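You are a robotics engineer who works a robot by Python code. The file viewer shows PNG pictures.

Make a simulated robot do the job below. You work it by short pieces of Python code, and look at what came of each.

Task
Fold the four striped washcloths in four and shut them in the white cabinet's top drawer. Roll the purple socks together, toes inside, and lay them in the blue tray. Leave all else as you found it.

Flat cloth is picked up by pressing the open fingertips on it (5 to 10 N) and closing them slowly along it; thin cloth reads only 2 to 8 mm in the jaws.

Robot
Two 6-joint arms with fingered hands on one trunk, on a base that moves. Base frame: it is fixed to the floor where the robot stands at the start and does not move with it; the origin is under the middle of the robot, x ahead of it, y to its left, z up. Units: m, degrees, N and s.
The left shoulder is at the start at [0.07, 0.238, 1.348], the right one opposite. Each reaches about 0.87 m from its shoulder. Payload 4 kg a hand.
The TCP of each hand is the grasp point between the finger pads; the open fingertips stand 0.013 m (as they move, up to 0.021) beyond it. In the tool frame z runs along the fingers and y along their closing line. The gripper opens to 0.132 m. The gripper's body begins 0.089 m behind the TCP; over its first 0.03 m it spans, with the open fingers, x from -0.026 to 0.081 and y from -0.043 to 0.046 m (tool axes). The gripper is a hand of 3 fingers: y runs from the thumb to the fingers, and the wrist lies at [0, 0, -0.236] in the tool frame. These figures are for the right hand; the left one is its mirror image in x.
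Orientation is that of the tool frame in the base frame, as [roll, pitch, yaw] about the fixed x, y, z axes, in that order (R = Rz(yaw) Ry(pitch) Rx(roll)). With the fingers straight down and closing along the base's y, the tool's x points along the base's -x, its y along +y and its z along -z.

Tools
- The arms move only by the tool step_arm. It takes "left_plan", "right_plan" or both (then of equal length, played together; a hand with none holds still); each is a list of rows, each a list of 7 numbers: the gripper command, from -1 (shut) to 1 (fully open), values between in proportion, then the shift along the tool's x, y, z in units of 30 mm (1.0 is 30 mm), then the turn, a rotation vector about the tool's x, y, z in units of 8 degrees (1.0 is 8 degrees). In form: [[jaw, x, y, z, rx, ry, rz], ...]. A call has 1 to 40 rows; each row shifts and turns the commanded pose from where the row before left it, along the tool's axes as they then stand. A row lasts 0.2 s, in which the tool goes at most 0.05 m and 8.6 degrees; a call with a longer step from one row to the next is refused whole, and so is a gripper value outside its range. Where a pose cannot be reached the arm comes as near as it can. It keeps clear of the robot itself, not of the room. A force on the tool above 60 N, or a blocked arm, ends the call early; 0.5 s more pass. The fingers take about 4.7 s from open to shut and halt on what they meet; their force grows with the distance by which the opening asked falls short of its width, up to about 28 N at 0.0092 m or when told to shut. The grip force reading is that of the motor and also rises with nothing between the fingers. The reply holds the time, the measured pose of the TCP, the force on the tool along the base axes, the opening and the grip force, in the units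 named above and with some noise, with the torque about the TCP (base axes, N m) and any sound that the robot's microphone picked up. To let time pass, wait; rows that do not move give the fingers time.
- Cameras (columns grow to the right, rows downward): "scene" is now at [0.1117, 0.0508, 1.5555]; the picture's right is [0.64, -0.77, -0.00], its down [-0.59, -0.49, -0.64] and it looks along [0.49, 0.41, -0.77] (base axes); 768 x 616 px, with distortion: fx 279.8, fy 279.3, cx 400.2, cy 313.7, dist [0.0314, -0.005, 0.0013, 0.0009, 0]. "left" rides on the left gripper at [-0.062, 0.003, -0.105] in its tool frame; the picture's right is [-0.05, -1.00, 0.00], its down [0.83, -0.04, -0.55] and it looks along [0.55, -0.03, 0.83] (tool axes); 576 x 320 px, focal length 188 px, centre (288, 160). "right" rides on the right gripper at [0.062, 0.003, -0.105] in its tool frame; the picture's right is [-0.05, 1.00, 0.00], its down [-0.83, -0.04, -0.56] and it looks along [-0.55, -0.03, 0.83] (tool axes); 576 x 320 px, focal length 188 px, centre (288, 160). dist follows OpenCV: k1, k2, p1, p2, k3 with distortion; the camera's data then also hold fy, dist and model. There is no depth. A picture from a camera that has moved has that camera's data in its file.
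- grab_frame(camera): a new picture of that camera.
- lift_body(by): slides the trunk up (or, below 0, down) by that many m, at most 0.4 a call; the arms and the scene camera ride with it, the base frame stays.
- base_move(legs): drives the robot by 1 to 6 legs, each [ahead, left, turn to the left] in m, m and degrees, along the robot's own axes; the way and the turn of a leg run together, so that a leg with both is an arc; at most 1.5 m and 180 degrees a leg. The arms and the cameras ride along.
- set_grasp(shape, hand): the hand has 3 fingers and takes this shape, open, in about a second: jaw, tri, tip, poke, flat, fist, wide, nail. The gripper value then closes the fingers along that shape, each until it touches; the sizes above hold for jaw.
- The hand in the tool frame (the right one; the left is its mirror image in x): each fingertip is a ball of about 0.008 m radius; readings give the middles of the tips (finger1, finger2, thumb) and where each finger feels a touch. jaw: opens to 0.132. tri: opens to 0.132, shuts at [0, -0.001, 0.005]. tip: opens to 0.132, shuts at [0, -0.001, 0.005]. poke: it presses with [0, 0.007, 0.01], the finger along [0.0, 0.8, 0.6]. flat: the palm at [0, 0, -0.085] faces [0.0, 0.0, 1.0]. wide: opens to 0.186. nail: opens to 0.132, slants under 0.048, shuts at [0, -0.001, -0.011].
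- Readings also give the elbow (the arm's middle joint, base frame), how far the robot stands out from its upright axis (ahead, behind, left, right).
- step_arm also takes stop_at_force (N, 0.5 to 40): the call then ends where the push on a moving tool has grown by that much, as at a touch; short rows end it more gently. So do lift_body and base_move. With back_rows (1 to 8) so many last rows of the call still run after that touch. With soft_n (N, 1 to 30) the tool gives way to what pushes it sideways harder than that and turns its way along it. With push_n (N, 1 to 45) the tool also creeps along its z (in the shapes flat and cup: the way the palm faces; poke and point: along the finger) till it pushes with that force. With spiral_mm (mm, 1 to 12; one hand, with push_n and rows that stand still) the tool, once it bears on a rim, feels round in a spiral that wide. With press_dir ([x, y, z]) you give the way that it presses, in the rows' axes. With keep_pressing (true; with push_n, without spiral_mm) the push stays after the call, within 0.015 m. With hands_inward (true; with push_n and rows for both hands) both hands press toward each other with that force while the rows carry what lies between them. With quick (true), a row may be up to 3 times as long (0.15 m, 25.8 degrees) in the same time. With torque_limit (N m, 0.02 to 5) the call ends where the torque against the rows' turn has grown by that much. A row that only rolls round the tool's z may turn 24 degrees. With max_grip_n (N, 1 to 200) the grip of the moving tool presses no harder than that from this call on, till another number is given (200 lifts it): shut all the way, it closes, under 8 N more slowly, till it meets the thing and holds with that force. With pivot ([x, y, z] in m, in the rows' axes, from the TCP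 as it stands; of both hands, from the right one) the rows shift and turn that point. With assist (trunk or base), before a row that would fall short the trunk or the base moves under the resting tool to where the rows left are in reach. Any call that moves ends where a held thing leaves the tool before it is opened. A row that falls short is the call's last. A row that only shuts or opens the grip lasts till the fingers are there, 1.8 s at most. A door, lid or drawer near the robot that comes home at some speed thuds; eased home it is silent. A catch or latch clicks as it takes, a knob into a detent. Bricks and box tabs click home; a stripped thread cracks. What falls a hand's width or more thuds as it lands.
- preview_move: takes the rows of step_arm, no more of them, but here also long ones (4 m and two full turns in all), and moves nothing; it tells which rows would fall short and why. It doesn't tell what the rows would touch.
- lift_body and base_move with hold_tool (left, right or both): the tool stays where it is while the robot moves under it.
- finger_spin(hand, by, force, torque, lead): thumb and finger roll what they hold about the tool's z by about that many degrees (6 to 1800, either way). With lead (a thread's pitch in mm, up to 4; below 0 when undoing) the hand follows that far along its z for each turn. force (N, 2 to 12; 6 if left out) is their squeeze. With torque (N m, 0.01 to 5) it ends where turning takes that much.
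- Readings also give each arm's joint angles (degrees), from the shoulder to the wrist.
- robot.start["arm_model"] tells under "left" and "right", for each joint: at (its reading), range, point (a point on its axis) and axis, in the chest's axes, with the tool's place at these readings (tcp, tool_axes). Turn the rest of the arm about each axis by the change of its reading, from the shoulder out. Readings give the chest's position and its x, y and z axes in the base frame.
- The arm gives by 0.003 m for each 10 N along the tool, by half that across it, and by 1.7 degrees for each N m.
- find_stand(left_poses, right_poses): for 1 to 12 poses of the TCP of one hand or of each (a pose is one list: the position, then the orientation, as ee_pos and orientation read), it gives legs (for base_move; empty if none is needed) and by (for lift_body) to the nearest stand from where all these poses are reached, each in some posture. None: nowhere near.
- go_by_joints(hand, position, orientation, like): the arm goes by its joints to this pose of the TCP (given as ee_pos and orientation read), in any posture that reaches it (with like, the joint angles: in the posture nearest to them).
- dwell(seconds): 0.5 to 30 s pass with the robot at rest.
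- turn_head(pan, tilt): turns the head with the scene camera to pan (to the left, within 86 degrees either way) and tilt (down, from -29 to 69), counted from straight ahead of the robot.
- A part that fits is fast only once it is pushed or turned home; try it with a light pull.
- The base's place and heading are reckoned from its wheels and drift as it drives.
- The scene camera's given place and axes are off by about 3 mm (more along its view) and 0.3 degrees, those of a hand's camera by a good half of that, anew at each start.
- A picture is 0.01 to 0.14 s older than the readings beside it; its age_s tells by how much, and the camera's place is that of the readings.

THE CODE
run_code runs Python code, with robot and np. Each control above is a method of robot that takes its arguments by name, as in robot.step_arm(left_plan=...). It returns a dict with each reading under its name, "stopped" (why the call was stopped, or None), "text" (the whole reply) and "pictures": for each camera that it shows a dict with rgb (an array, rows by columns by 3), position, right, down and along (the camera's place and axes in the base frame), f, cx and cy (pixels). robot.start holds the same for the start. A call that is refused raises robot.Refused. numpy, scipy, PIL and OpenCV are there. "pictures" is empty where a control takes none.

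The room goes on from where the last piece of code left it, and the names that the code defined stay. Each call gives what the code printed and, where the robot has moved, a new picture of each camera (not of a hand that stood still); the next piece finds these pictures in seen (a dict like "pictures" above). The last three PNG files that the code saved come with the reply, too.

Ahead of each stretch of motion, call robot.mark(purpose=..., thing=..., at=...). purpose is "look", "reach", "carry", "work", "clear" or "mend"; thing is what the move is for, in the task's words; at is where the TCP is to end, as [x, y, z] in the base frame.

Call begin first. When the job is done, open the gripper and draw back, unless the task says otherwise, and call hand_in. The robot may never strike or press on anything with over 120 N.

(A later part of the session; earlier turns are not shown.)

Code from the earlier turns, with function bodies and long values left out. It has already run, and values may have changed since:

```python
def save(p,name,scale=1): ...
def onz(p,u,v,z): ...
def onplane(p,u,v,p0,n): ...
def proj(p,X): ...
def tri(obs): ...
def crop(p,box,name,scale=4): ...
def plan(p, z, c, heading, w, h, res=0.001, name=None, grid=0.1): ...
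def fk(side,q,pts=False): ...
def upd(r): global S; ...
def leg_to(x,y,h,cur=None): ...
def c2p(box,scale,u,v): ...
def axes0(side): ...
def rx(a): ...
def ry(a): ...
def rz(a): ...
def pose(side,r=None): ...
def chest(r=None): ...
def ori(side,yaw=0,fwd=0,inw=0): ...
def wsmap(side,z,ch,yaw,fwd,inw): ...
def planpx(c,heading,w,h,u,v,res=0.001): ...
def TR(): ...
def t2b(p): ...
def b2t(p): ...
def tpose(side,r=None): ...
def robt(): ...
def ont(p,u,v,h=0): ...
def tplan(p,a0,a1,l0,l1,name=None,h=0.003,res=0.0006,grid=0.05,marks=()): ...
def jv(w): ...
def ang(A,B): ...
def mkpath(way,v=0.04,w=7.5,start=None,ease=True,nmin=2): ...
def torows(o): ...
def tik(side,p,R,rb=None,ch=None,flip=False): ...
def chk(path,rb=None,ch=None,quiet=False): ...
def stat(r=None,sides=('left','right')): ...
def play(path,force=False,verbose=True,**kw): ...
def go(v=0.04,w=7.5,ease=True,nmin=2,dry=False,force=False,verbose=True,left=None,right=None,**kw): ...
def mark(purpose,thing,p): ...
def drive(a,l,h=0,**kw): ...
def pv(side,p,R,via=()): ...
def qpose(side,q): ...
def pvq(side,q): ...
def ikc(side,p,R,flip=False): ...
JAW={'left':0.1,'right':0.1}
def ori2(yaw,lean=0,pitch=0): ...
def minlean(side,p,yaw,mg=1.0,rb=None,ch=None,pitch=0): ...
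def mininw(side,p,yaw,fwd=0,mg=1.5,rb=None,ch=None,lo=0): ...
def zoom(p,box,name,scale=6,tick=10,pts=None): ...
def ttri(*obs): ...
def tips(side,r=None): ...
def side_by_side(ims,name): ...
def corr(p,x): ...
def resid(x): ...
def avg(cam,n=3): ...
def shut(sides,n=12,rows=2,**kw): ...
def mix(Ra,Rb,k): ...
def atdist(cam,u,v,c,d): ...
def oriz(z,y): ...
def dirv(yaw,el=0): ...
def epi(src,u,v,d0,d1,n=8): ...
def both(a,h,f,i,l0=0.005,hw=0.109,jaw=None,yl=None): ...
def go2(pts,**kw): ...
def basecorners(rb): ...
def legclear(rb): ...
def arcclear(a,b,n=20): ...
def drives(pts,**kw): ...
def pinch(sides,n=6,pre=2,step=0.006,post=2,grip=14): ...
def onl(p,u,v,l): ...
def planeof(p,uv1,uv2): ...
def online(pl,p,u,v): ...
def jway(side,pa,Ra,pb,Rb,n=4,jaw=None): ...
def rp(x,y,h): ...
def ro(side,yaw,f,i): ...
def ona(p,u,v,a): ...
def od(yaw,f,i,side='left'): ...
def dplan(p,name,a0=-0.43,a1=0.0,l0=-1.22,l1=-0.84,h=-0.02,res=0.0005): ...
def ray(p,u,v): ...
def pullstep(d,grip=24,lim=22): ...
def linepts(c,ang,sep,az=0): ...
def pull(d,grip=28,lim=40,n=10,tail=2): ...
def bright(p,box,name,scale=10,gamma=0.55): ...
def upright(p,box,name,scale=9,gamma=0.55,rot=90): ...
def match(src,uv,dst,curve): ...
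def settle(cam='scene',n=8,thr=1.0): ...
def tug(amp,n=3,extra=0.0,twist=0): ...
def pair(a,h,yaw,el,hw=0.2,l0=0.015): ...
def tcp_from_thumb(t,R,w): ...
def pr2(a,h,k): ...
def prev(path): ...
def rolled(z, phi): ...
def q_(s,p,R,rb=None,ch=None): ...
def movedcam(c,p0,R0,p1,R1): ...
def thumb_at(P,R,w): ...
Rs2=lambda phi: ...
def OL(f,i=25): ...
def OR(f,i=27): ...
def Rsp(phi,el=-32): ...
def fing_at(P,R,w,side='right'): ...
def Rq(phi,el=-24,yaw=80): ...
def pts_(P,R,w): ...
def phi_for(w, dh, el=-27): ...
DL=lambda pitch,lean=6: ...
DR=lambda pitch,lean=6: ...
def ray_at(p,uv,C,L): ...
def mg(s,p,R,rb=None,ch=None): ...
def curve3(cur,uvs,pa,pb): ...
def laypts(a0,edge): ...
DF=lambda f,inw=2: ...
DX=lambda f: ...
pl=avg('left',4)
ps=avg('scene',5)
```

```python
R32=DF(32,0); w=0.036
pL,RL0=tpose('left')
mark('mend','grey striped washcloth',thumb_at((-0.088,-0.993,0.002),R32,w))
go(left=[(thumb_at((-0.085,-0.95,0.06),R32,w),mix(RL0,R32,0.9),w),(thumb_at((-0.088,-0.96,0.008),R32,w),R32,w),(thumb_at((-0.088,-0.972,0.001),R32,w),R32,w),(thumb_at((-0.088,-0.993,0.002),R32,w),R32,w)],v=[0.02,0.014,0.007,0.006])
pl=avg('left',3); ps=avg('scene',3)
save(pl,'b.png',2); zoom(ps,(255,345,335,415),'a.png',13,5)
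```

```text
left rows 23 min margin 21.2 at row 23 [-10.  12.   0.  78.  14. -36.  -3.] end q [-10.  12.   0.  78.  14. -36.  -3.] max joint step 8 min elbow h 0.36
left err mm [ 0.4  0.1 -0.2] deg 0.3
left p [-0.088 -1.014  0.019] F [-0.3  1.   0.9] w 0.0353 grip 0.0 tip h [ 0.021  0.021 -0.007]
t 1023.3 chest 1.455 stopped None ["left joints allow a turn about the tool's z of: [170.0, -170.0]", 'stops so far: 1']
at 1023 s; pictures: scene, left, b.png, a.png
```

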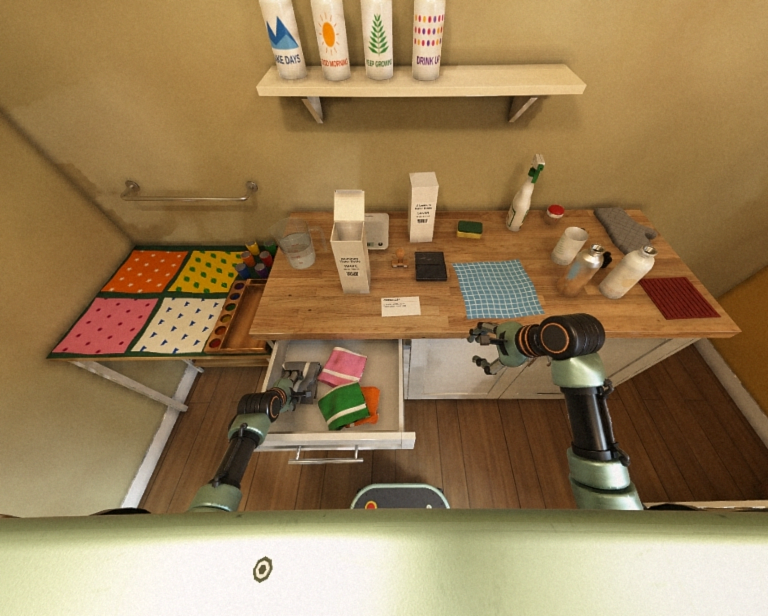

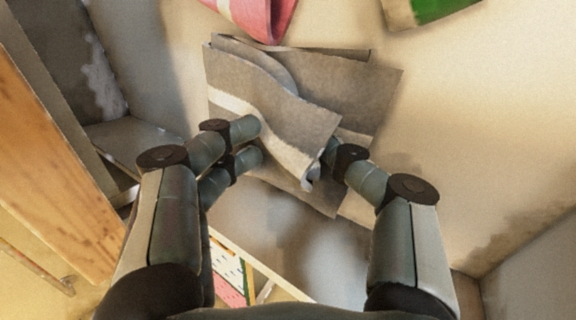

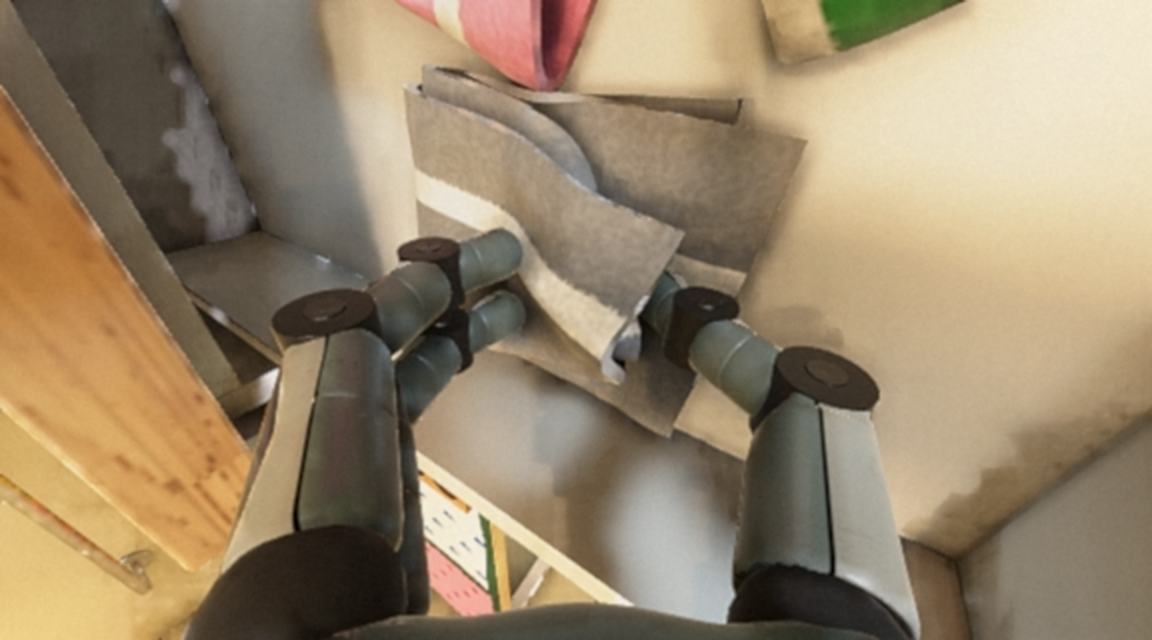

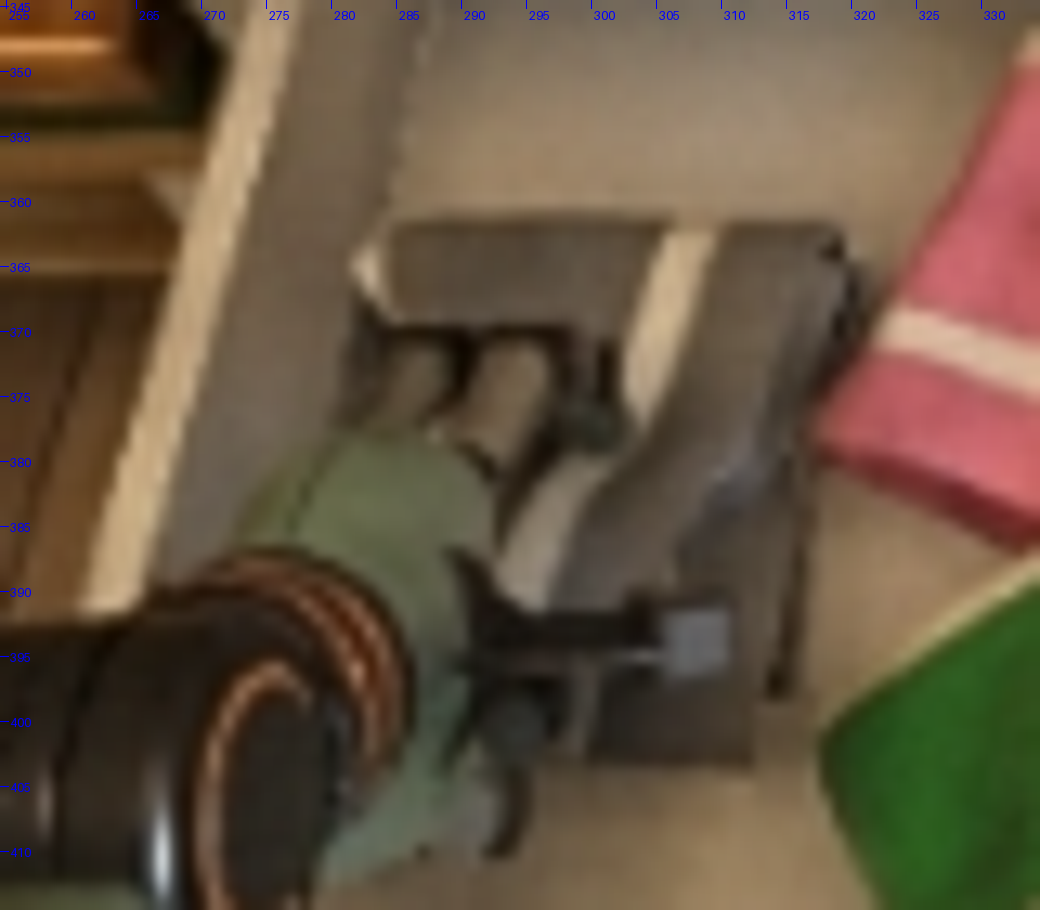

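```python
mark('mend','grey striped washcloth',thumb_at((-0.083,-1.04,0.06),R32,w))
go(left=[(thumb_at((-0.087,-1.007,0.014),R32,w),R32,w),(thumb_at((-0.085,-1.022,0.038),R32,w),R32,w),(thumb_at((-0.083,-1.04,0.06),R32,w),R32,w)],v=0.009)
pl=avg('left',3); ps=avg('scene',3)
save(pl,'b.png',2); zoom(ps,(255,345,335,415),'a.png',13,5)
```

```text
left rows 11 min margin 21.3 at row 1 [ -9.  12.   0.  78.  14. -37.  -3.] end q [ -5.  14.   0.  84.  15. -47.  -1.] max joint step 1 min elbow h 0.36
left err mm [-0.3  0.   0.4] deg 0.4
left p [-0.083 -1.061  0.078] F [-0.   0.6  0.5] w 0.0353 grip 0.0 tip h [0.08  0.08  0.052]
t 1025.9 chest 1.455 stopped None ["left joints allow a turn about the tool's z of: [170.0, -170.0]", 'stops so far: 1']
at 1026 s; pictures: scene, left, b.png, a.png
```

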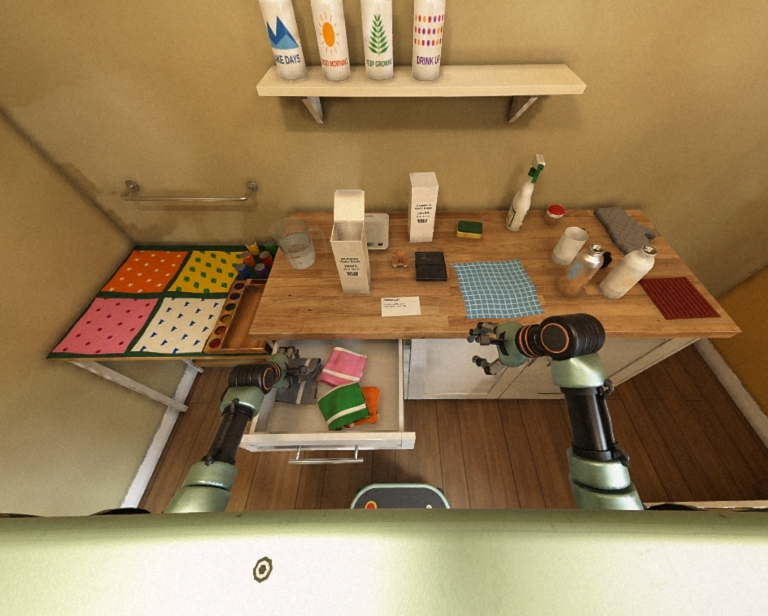

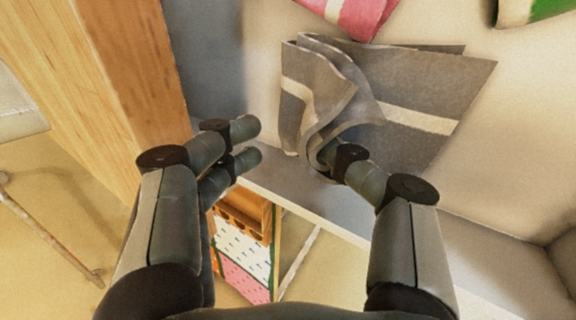

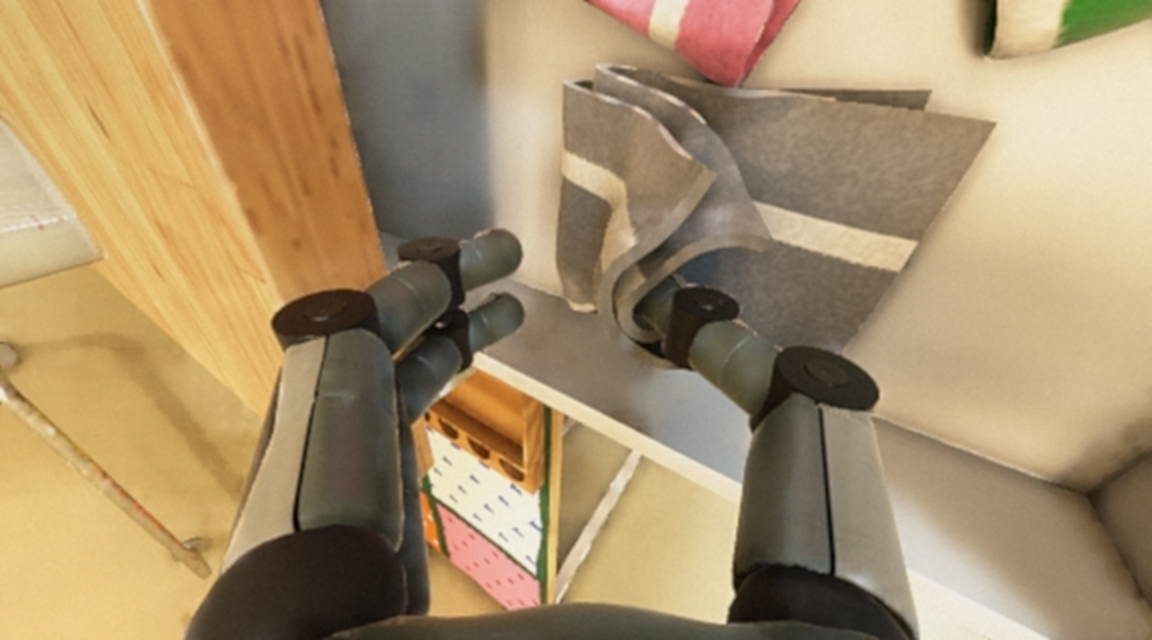

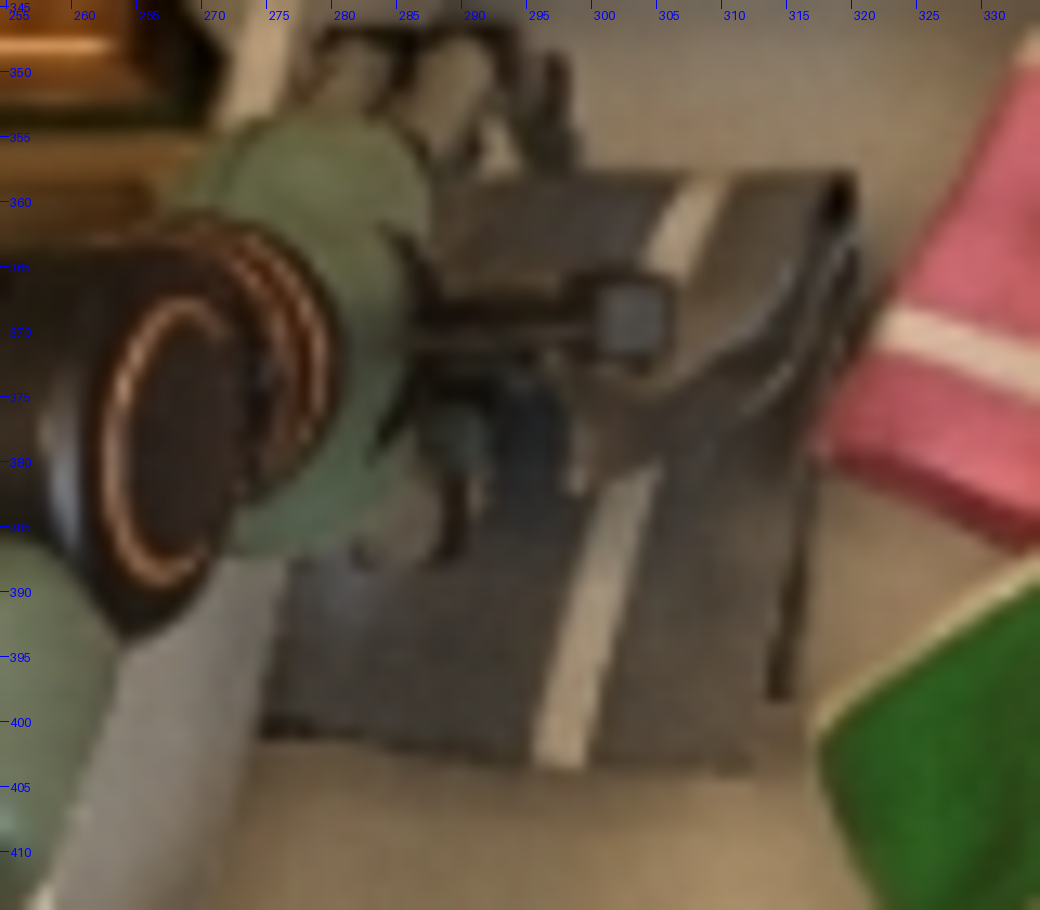

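```python
mark('clear','grey striped washcloth',(-0.083,-0.97,0.15))
go(left=[(thumb_at((-0.083,-1.028,0.078),R32,w),R32,w),(thumb_at((-0.083,-0.995,0.102),R32,w),R32,w),(thumb_at((-0.08,-0.95,0.135),DF(22,0),w),DF(22,0),w)],v=[0.012,0.025,0.025])
pl=avg('left',3); ps=avg('scene',4)
save(pl,'b.png',2); zoom(ps,(255,340,345,420),'a.png',12,5)
```

```text
left rows 8 min margin 23.5 at row 1 [ -6.  14.   0.  85.  15. -47.  -1.] end q [-17.  23.   0. 110.  19. -70.   9.] max joint step 7 min elbow h 0.37
left err mm [0.2 0.3 0.3] deg 0.3
left p [-0.08  -0.973  0.149] F [-0.2  0.3  0.4] w 0.0353 grip 0.0 tip h [0.146 0.146 0.127]
t 1027.9 chest 1.455 stopped None ["left joints allow a turn about the tool's z of: [180.0, -160.0]", 'stops so far: 1']
at 1028 s; pictures: scene, left, b.png, a.png
```

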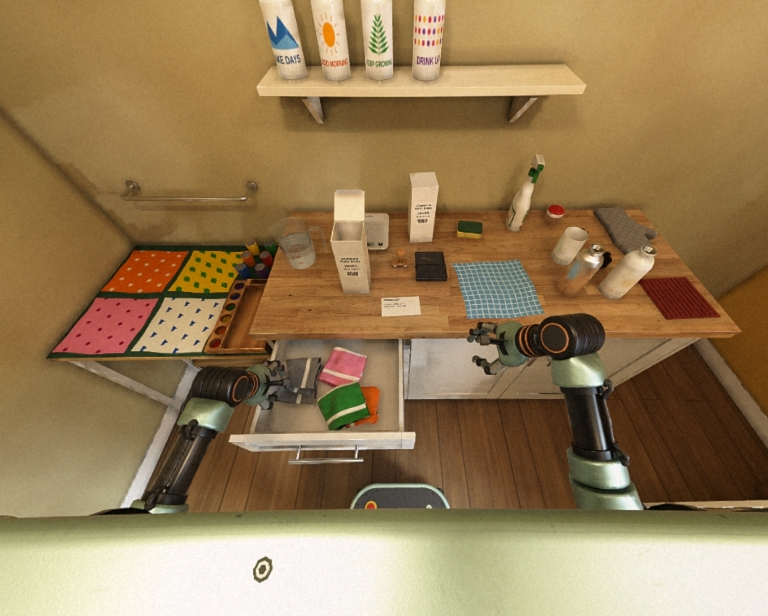

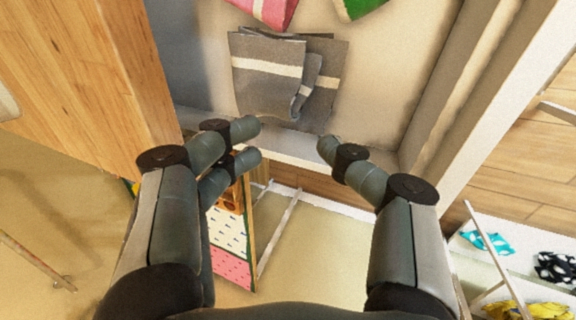

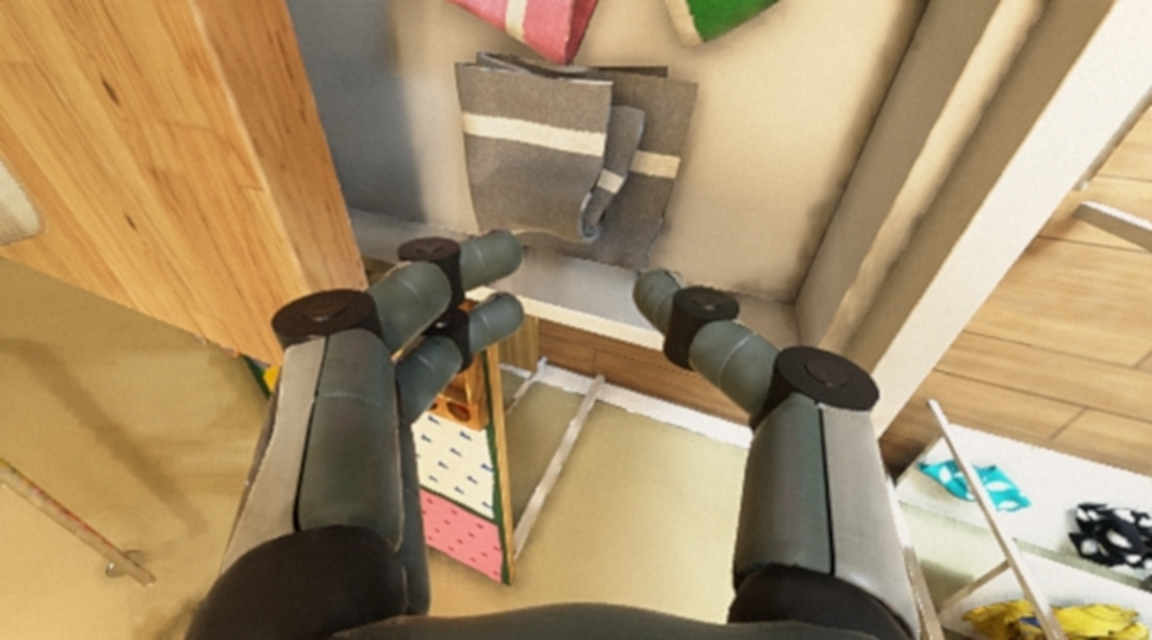

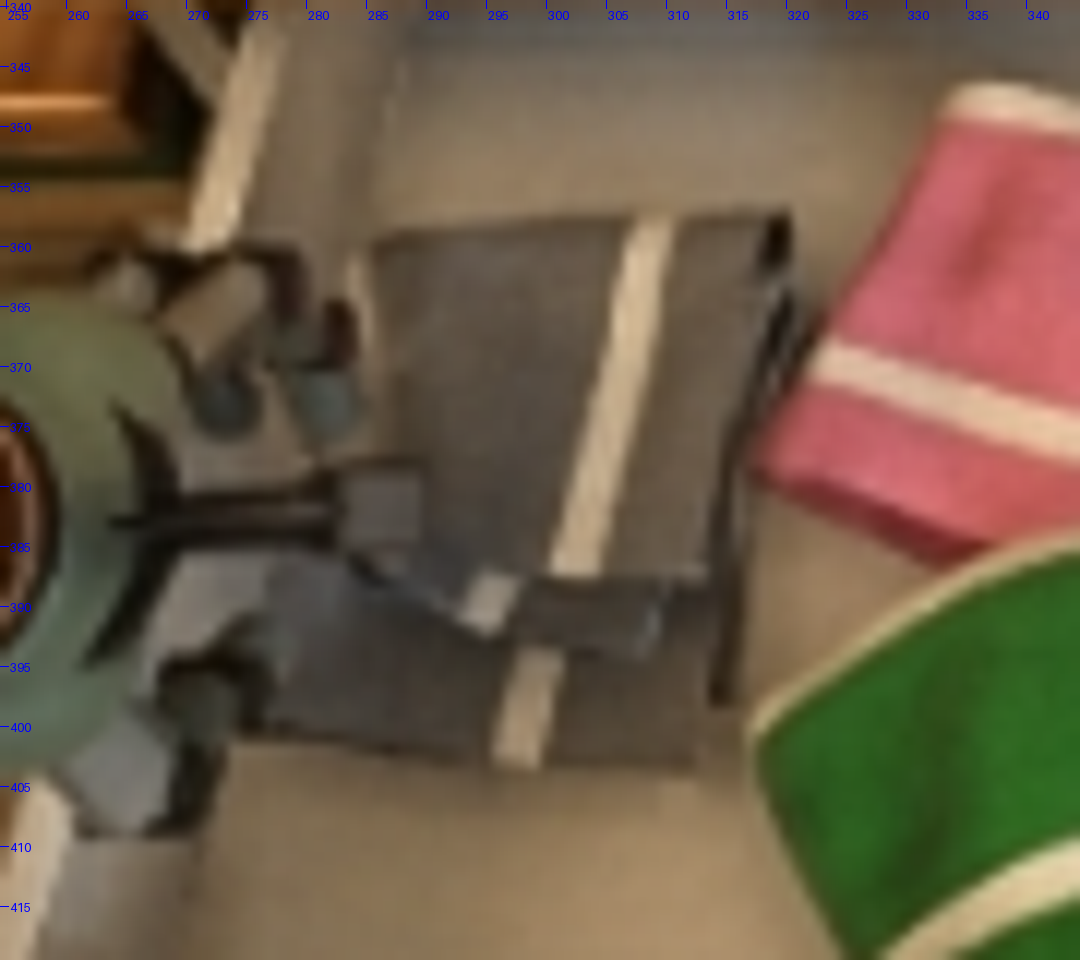

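```python
pl=avg('left',5); ps=avg('scene',6)
zoom(pl,(215,15,365,145),'b.png',8,5)
print('outer R',ttri((ps,313.3,387.5),(pl,305.5,40.5)))
print('outer stripe',ttri((ps,302.5,387.5),(pl,302.5,72)))
print('inner R',ttri((ps,308.5,394),(pl,322,56)))
print('inner stripe',ttri((ps,294.5,392),(pl,309,94)))
print('lower R',ttri((ps,312.5,404),(pl,348.5,42)))
print('fold R',ttri((ps,319,357),(pl,228,31.5)))
```

```text
outer R (array([-0.136, -1.013,  0.003]), array([0.1, 0.2]))
outer stripe (array([-0.104, -1.011,  0.009]), array([0.1, 0.3]))
inner R (array([-0.121, -0.994, -0.005]), array([0.2, 0.4]))
inner stripe (array([-0.072, -1.007, -0.018]), array([0.3, 0.6]))
lower R (array([-0.136, -0.967, -0.018]), array([0.2, 0.5]))
fold R (array([-0.139, -1.117,  0.007]), array([0.4, 1.1]))
at 1028 s; pictures: b.png
```

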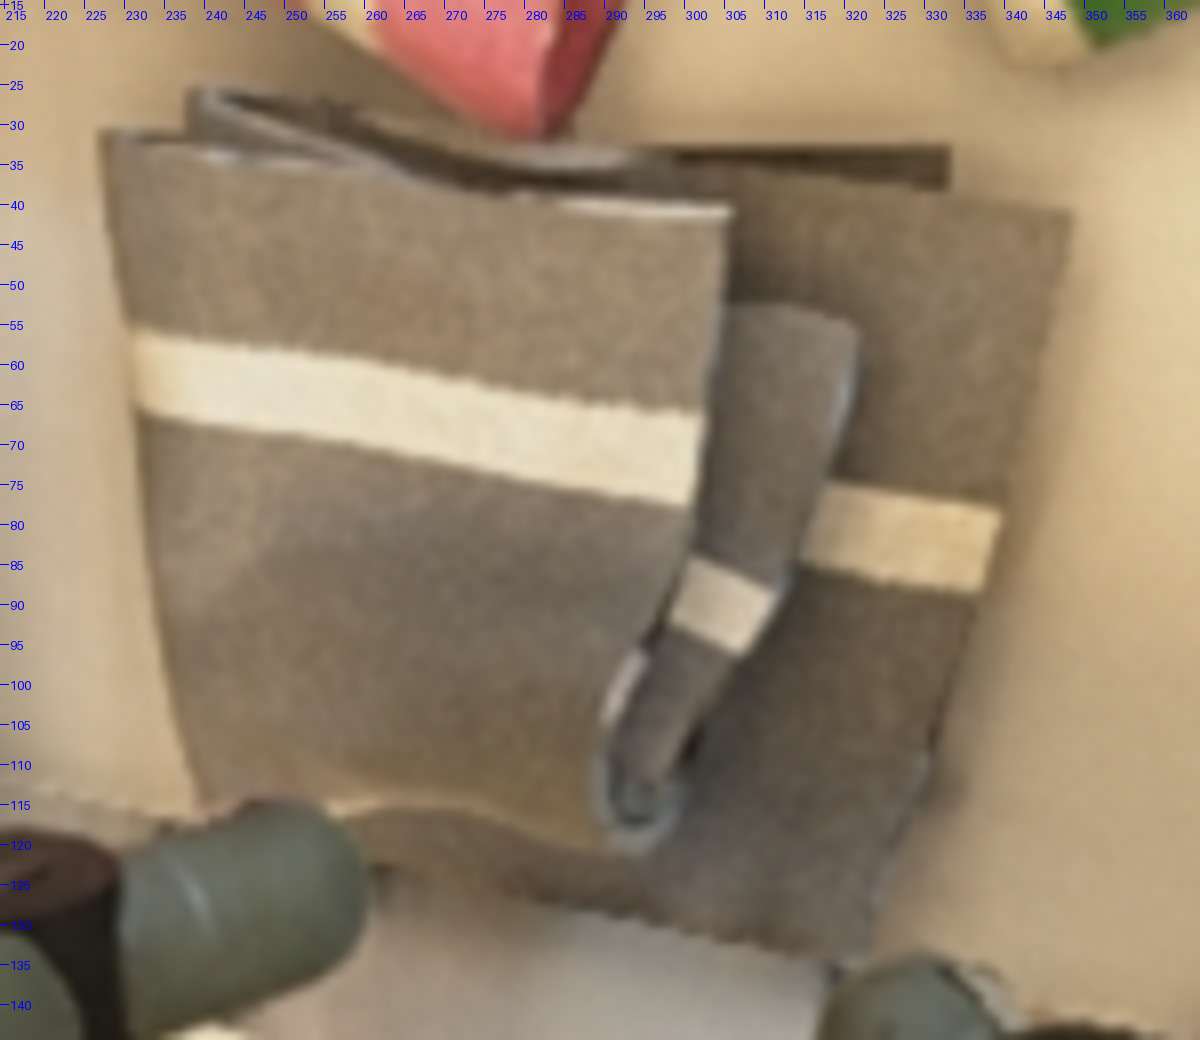

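```python
pl_a=pl; ps_a=ps
R36=DF(36,0); w=0.036
mark('mend','grey striped washcloth',thumb_at((-0.066,-0.985,0.001),R36,w))
go(left=[(thumb_at((-0.068,-0.972,0.045),R36,w),R36,w),(thumb_at((-0.066,-0.983,0.003),R36,w),R36,w)],v=[0.022,0.012])
pl=avg('left',4); ps=avg('scene',3)
zoom(pl,(180,30,420,240),'b.png',5)
```

```text
left rows 10 min margin 24.4 at row 10 [-13.  15.   0.  78.  19. -30.  -5.] end q [-13.  15.   0.  78.  19. -30.  -5.] max joint step 8 min elbow h 0.37
left err mm [ 0.5 -0.2 -0.4] deg 0.3
left p [-0.066 -1.003  0.022] F [-0.1  0.3  0.8] w 0.0353 grip 0.0 tip h [ 0.025  0.025 -0.006]
t 1030.2 chest 1.455 stopped None ["left joints allow a turn about the tool's z of: [160.0, -170.0]", 'stops so far: 1']
at 1030 s; pictures: scene, left, b.png
```

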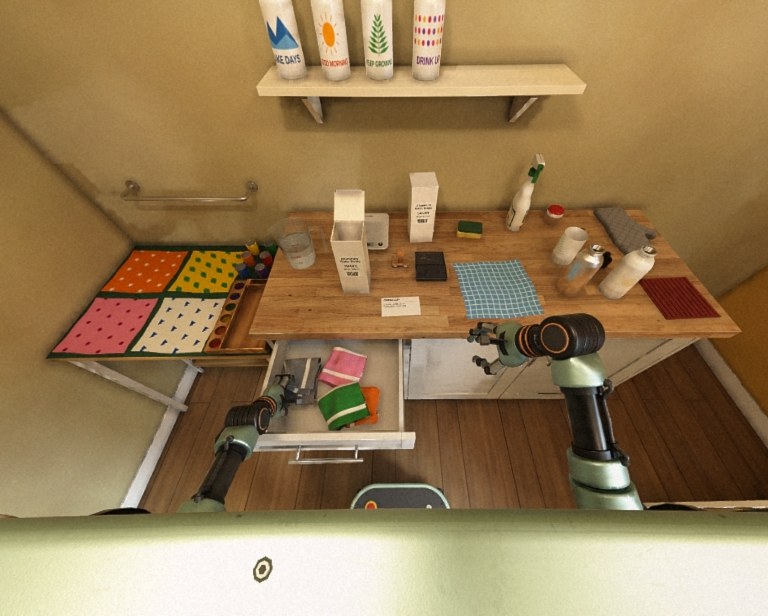

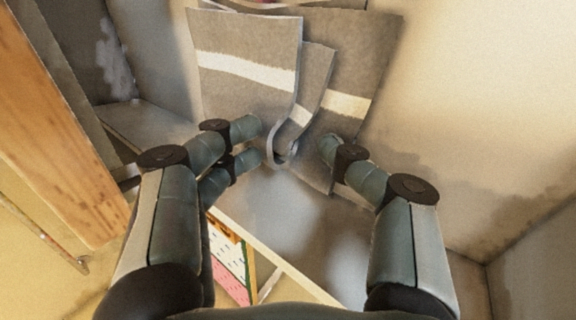

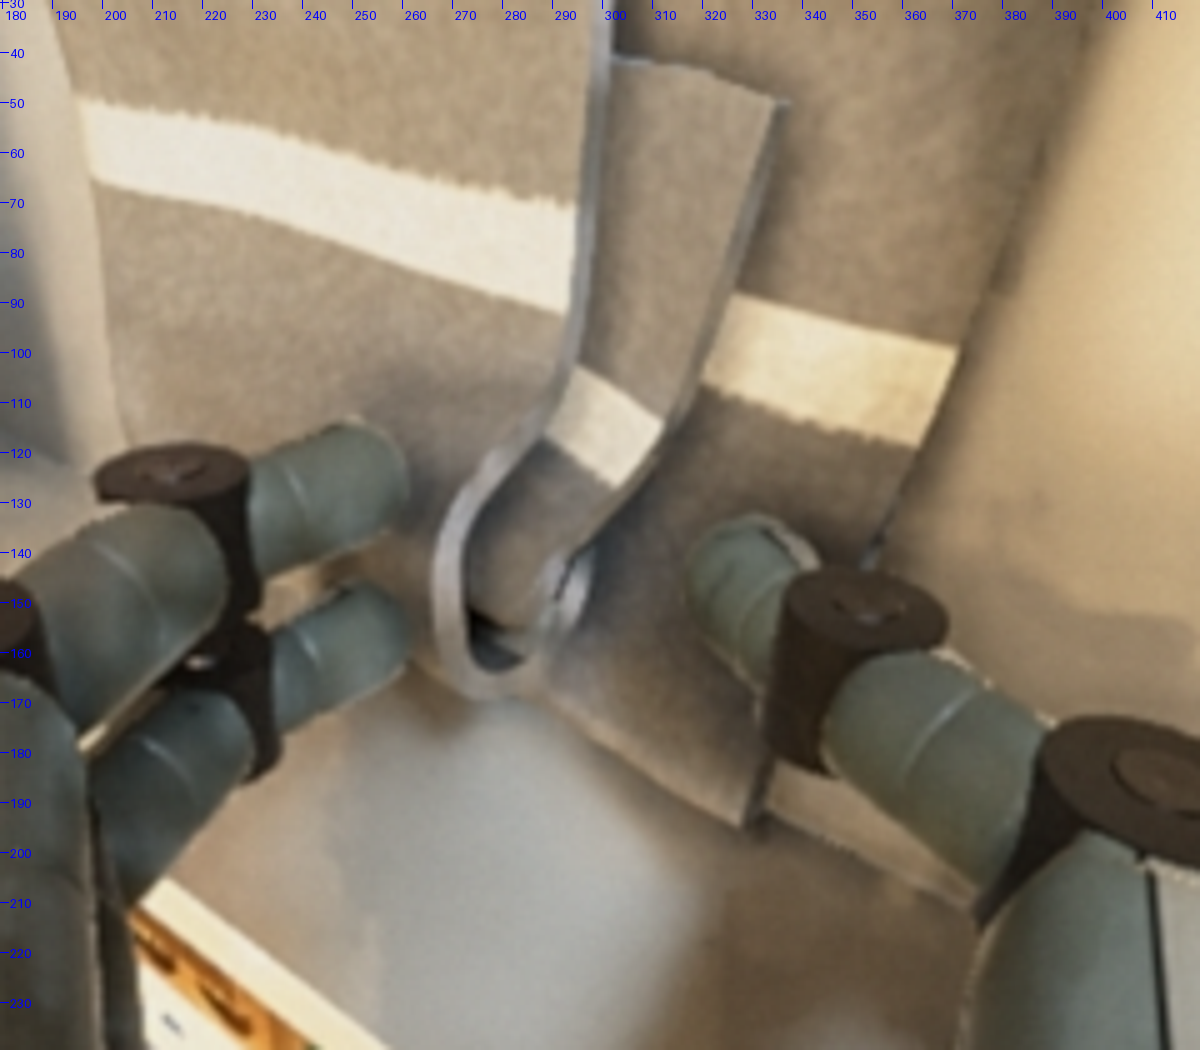

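```python
for nm,a,b in [('in stripe L',(306.5,96.5),(303,127)),('in stripe R',(311,88.5),(312,114)),('in corner',(322,55.5),(337,50)),('roll',(294,121),(278,170)),('outer stripe L',(301,77.5),(293,93)),('lower stripe end',(339.5,78),(372,99.5)),('lower Lc',(321,135),(329,195)),('outer top',(290,105),(268,145))]:
    print(nm,ttri((pl_a,)+a,(pl,)+b))
print(tips('left'))
```

```text
in stripe L (array([-0.073, -1.006, -0.   ]), array([0.4, 0.6]))
in stripe R (array([-0.083, -1.001, -0.003]), array([0.5, 0.9]))
in corner (array([-0.121, -0.995, -0.012]), array([0.4, 0.9]))
roll (array([-0.043, -1.013,  0.018]), array([1.2, 2.1]))
outer stripe L (array([-0.095, -1.015,  0.002]), array([0.7, 1.3]))
lower stripe end (array([-0.098, -0.969, -0.013]), array([0.7, 1.4]))
lower Lc (array([-0.02 , -0.978, -0.005]), array([0.8, 1.5]))
outer top (array([-0.065, -1.019,  0.023]), array([1.4, 2.6]))
[[-0.077 -1.026  0.033]
 [-0.054 -1.027  0.033]
 [-0.067 -0.983  0.002]]
at 1030 s; pictures: none, as the robot has not moved
```

```python
w=0.048
mark('mend','grey striped washcloth',thumb_at((-0.064,-1.043,0.022),R36,w))
go(left=[(thumb_at((-0.063,-0.997,-0.001),R36,w),R36,w),(thumb_at((-0.063,-1.021,-0.0005),R36,w),R36,w),(thumb_at((-0.064,-1.034,0.01),R36,w),R36,w),(thumb_at((-0.064,-1.043,0.024),R36,w),R36,w)],v=0.006)
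pl=avg('left',4); ps=avg('scene',3)
zoom(pl,(180,10,420,240),'b.png',5)
```

```text
left rows 15 min margin 23.6 at row 10 [ -4.  14.   0.  71.  20. -31.  -7.] end q [ -4.  15.   0.  74.  19. -35.  -6.] max joint step 1 min elbow h 0.37
left err mm [-0.3 -0.5  0.8] deg 0.4
left p [-0.064 -1.068  0.047] F [-0.4  0.9  0.3] w 0.0468 grip 0.1 tip h [0.054 0.054 0.016]
t 1033.5 chest 1.455 stopped None ["left joints allow a turn about the tool's z of: [160.0, -170.0]", 'stops so far: 1']
at 1034 s; pictures: scene, left, b.png
```

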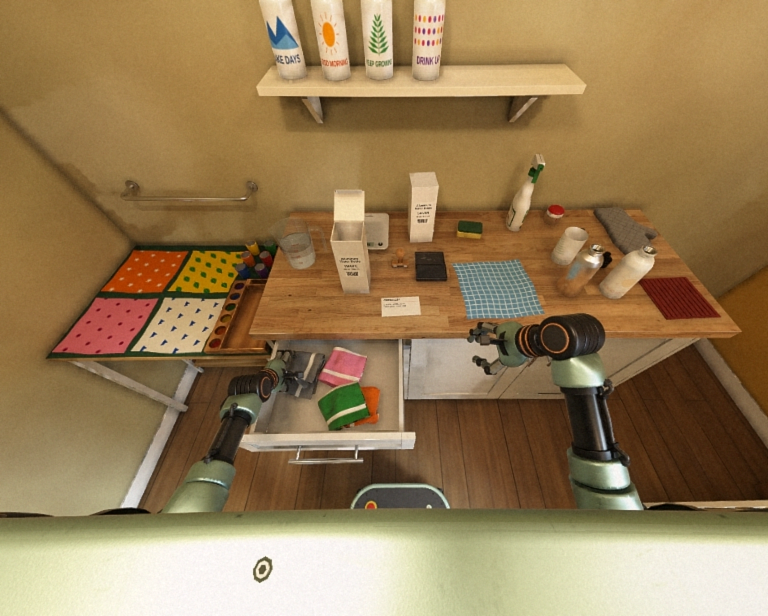

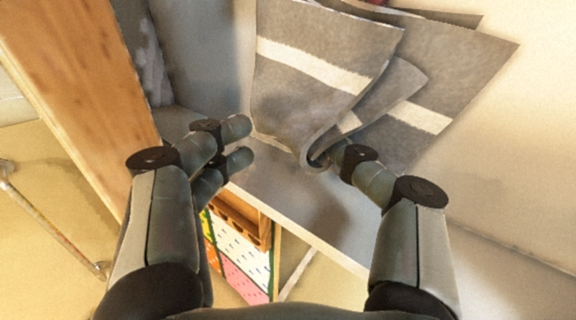

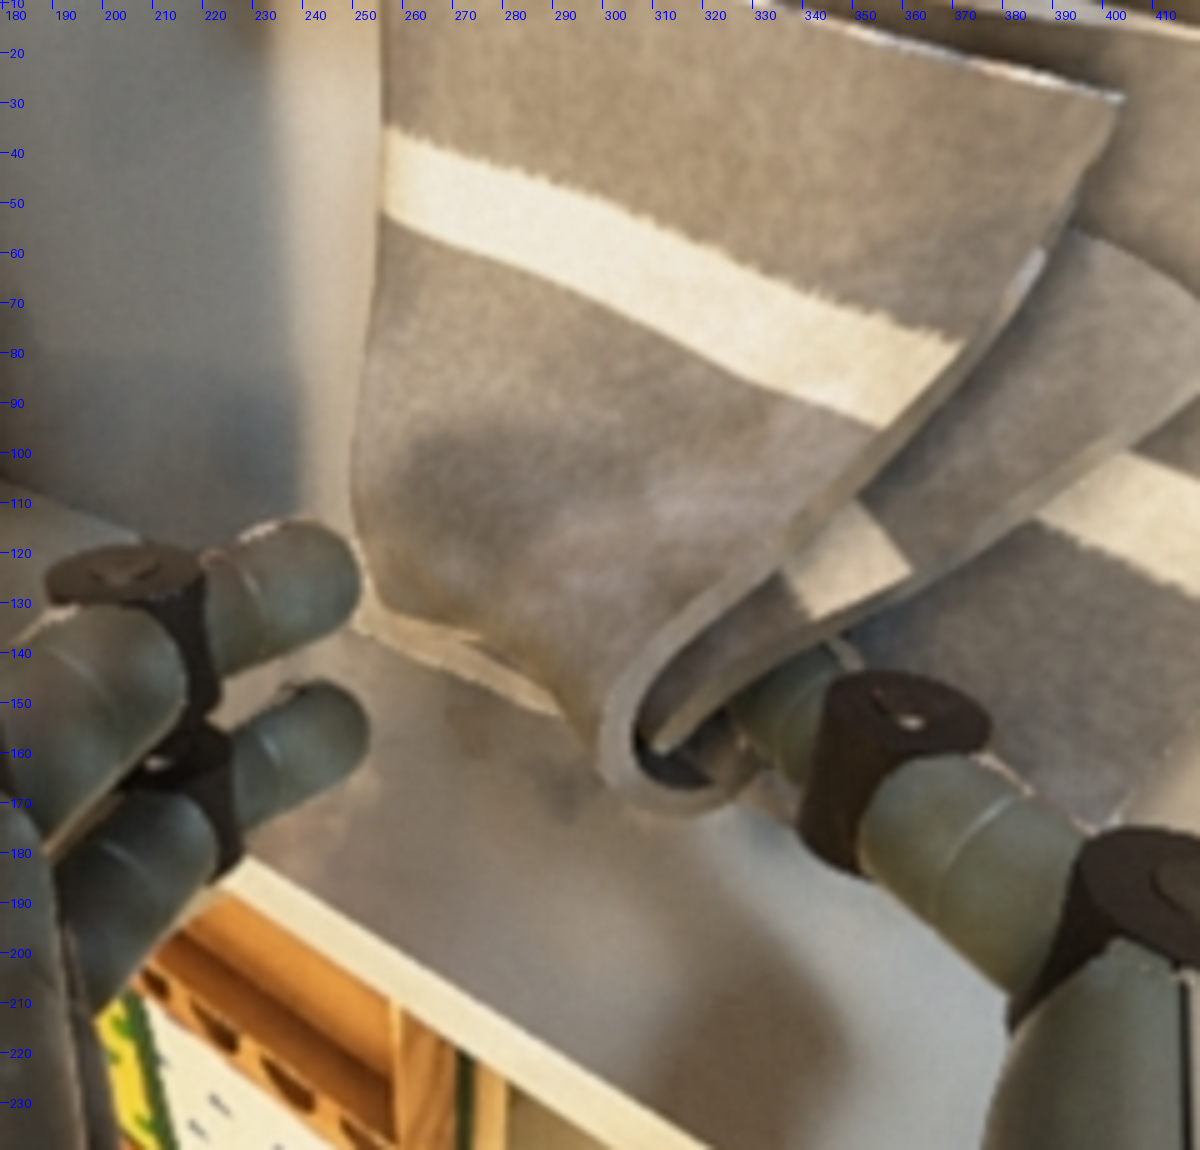

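```python
zoom(ps,(255,335,345,415),'a.png',12,5); save(pl,'b.png',2)
for nm,uv,h in [('lower R',(519,42),-0.011),('lowest',(483,15),-0.014),('lower stripe',(452,119),-0.011),('outer R',(404,29),0.005),('inner R',(429,79),-0.005),('fold',(256,36),0.003)]:
    print(nm,ont(pl,*uv,h).round(3))
```

```text
lower R [-0.127 -0.983 -0.011]
lowest [-0.138 -1.    -0.014]
lower stripe [-0.088 -0.991 -0.011]
outer R [-0.13  -1.03   0.005]
inner R [-0.108 -1.011 -0.005]
fold [-0.123 -1.135  0.003]
at 1034 s; pictures: a.png, b.png
```

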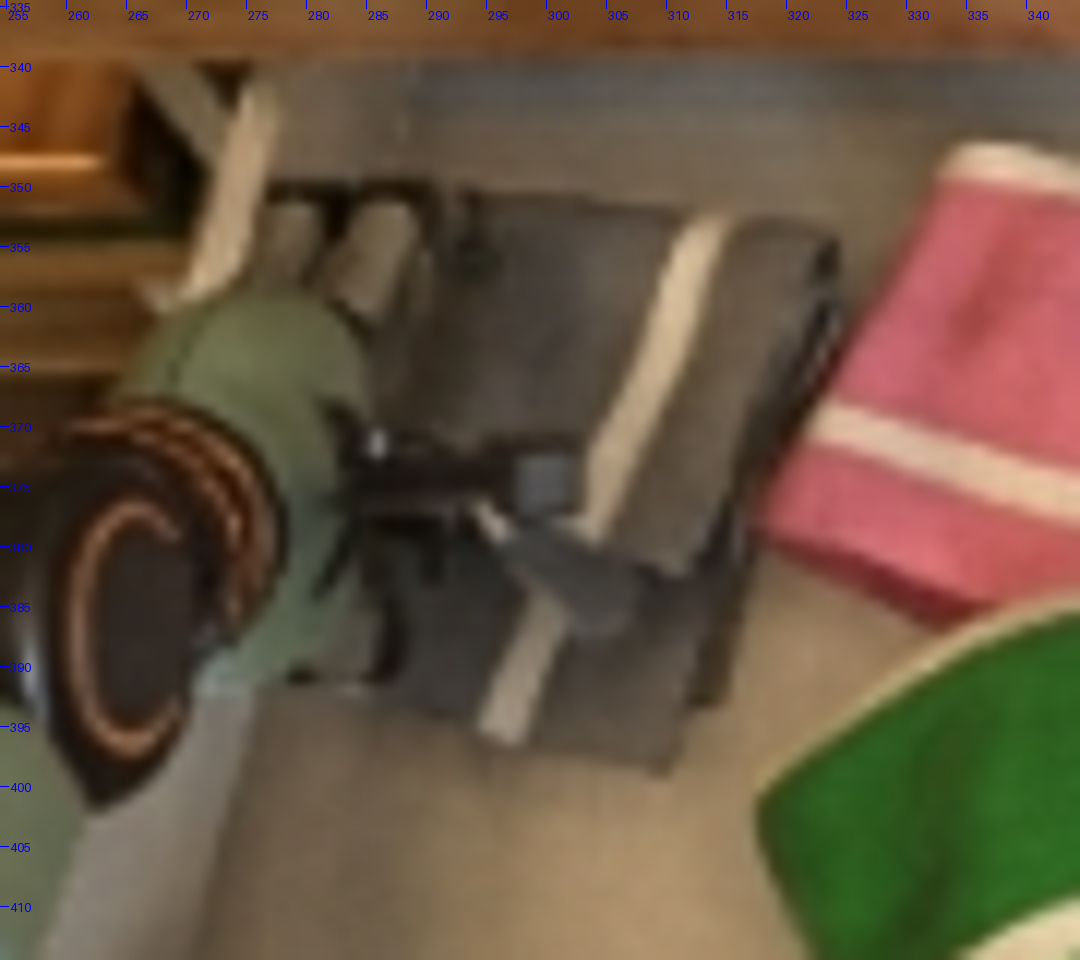

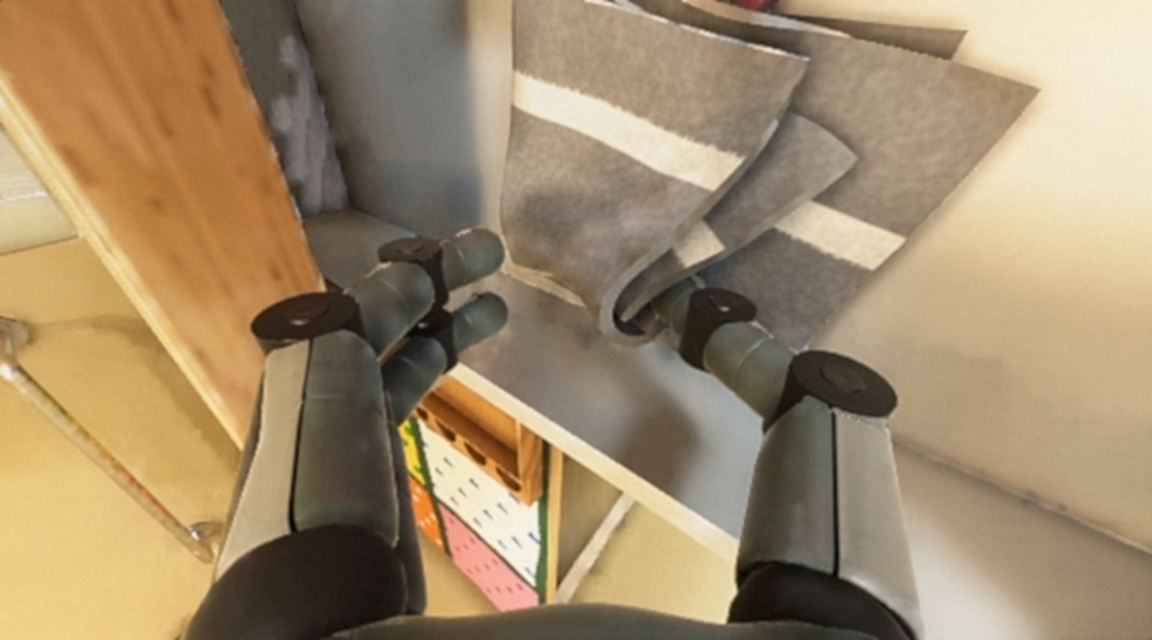

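```python
R24=DF(24,0)
T=(-0.066,-1.046,0.029)
mark('mend','grey striped washcloth',thumb_at(T,R24,0.008))
go(left=[(thumb_at(T,R24,0.013),R24,0.013)],v=0.005,verbose=False)
shut(['left'],9)
pl=avg('left',3); save(pl,'b.png',2)
```

```text
left p [-0.066 -1.059  0.039] F [-0.1  0.2  1.1] w 0.0064 grip 9.1 tip h [0.032 0.03  0.026]
t 1036.5 chest 1.455 stopped None ['left_mean force: [-0.26, -0.31, 0.95]', 'right_mean force: [-0.67, 0.75, 0.03]', "left joints allow a turn about the tool's z of: [160.0, -170.0]", 'stops so far: 1']
at 1036 s; pictures: scene, left, b.png
```

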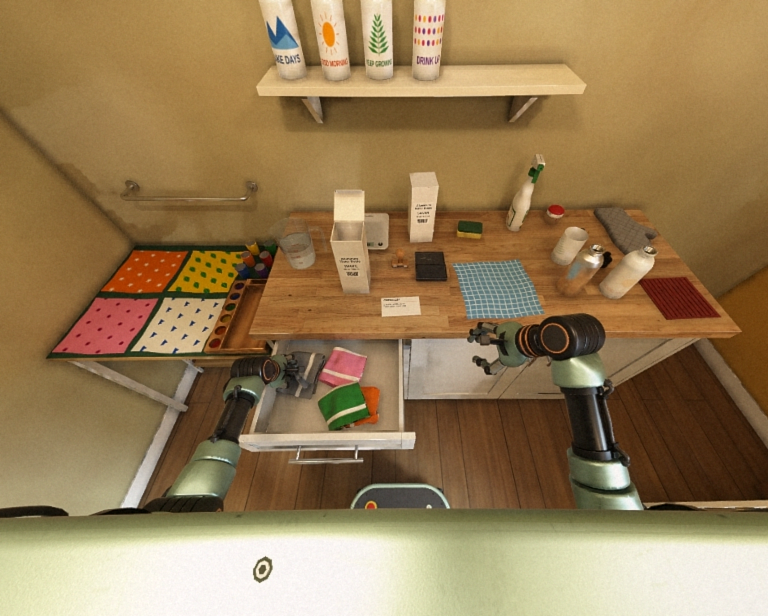

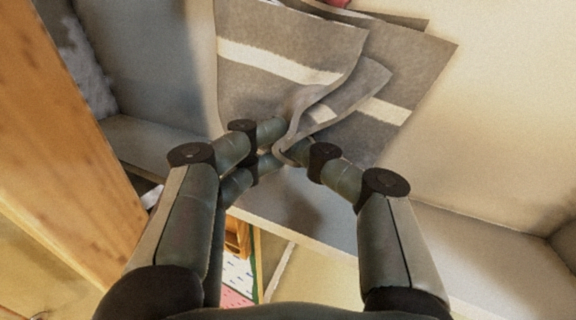

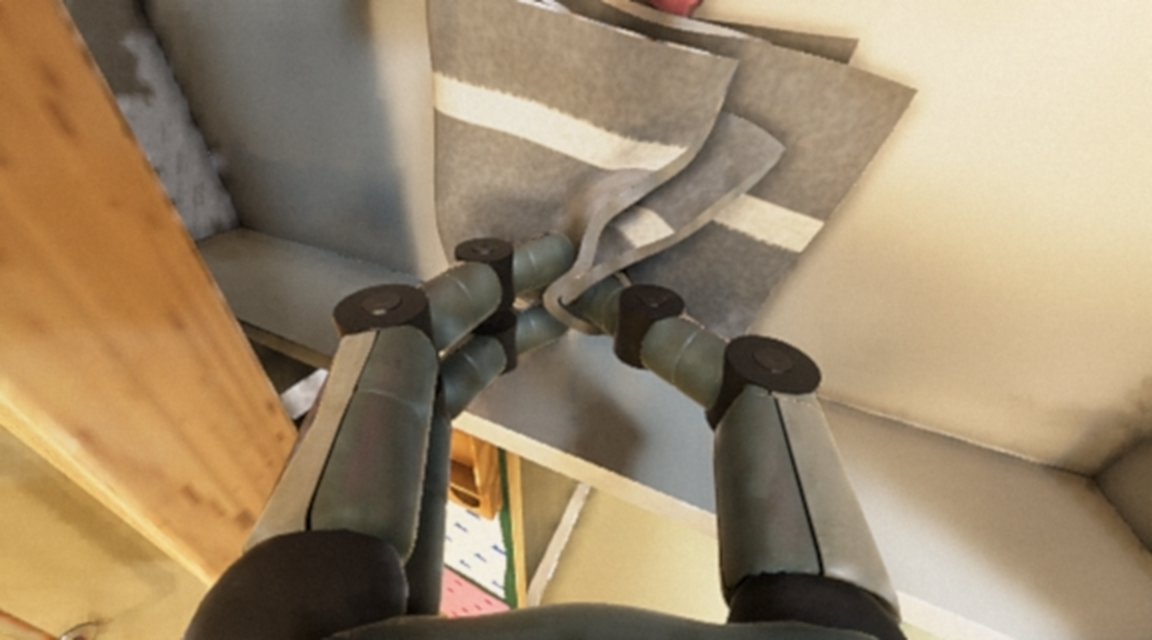

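```python
mark('mend','grey striped washcloth',(-0.064,-1.03,0.056))
go(left=[((-0.065,-1.048,0.053),DF(12,0),None),((-0.064,-1.03,0.056),DF(2,0),None)],v=0.007,w=4,verbose=False)
pl=avg('left',3); ps=avg('scene',3); save(pl,'b.png',2); zoom(ps,(255,335,345,415),'a.png',12,5)
```

```text
at 1038 s; pictures: scene, left, b.png, a.png
```

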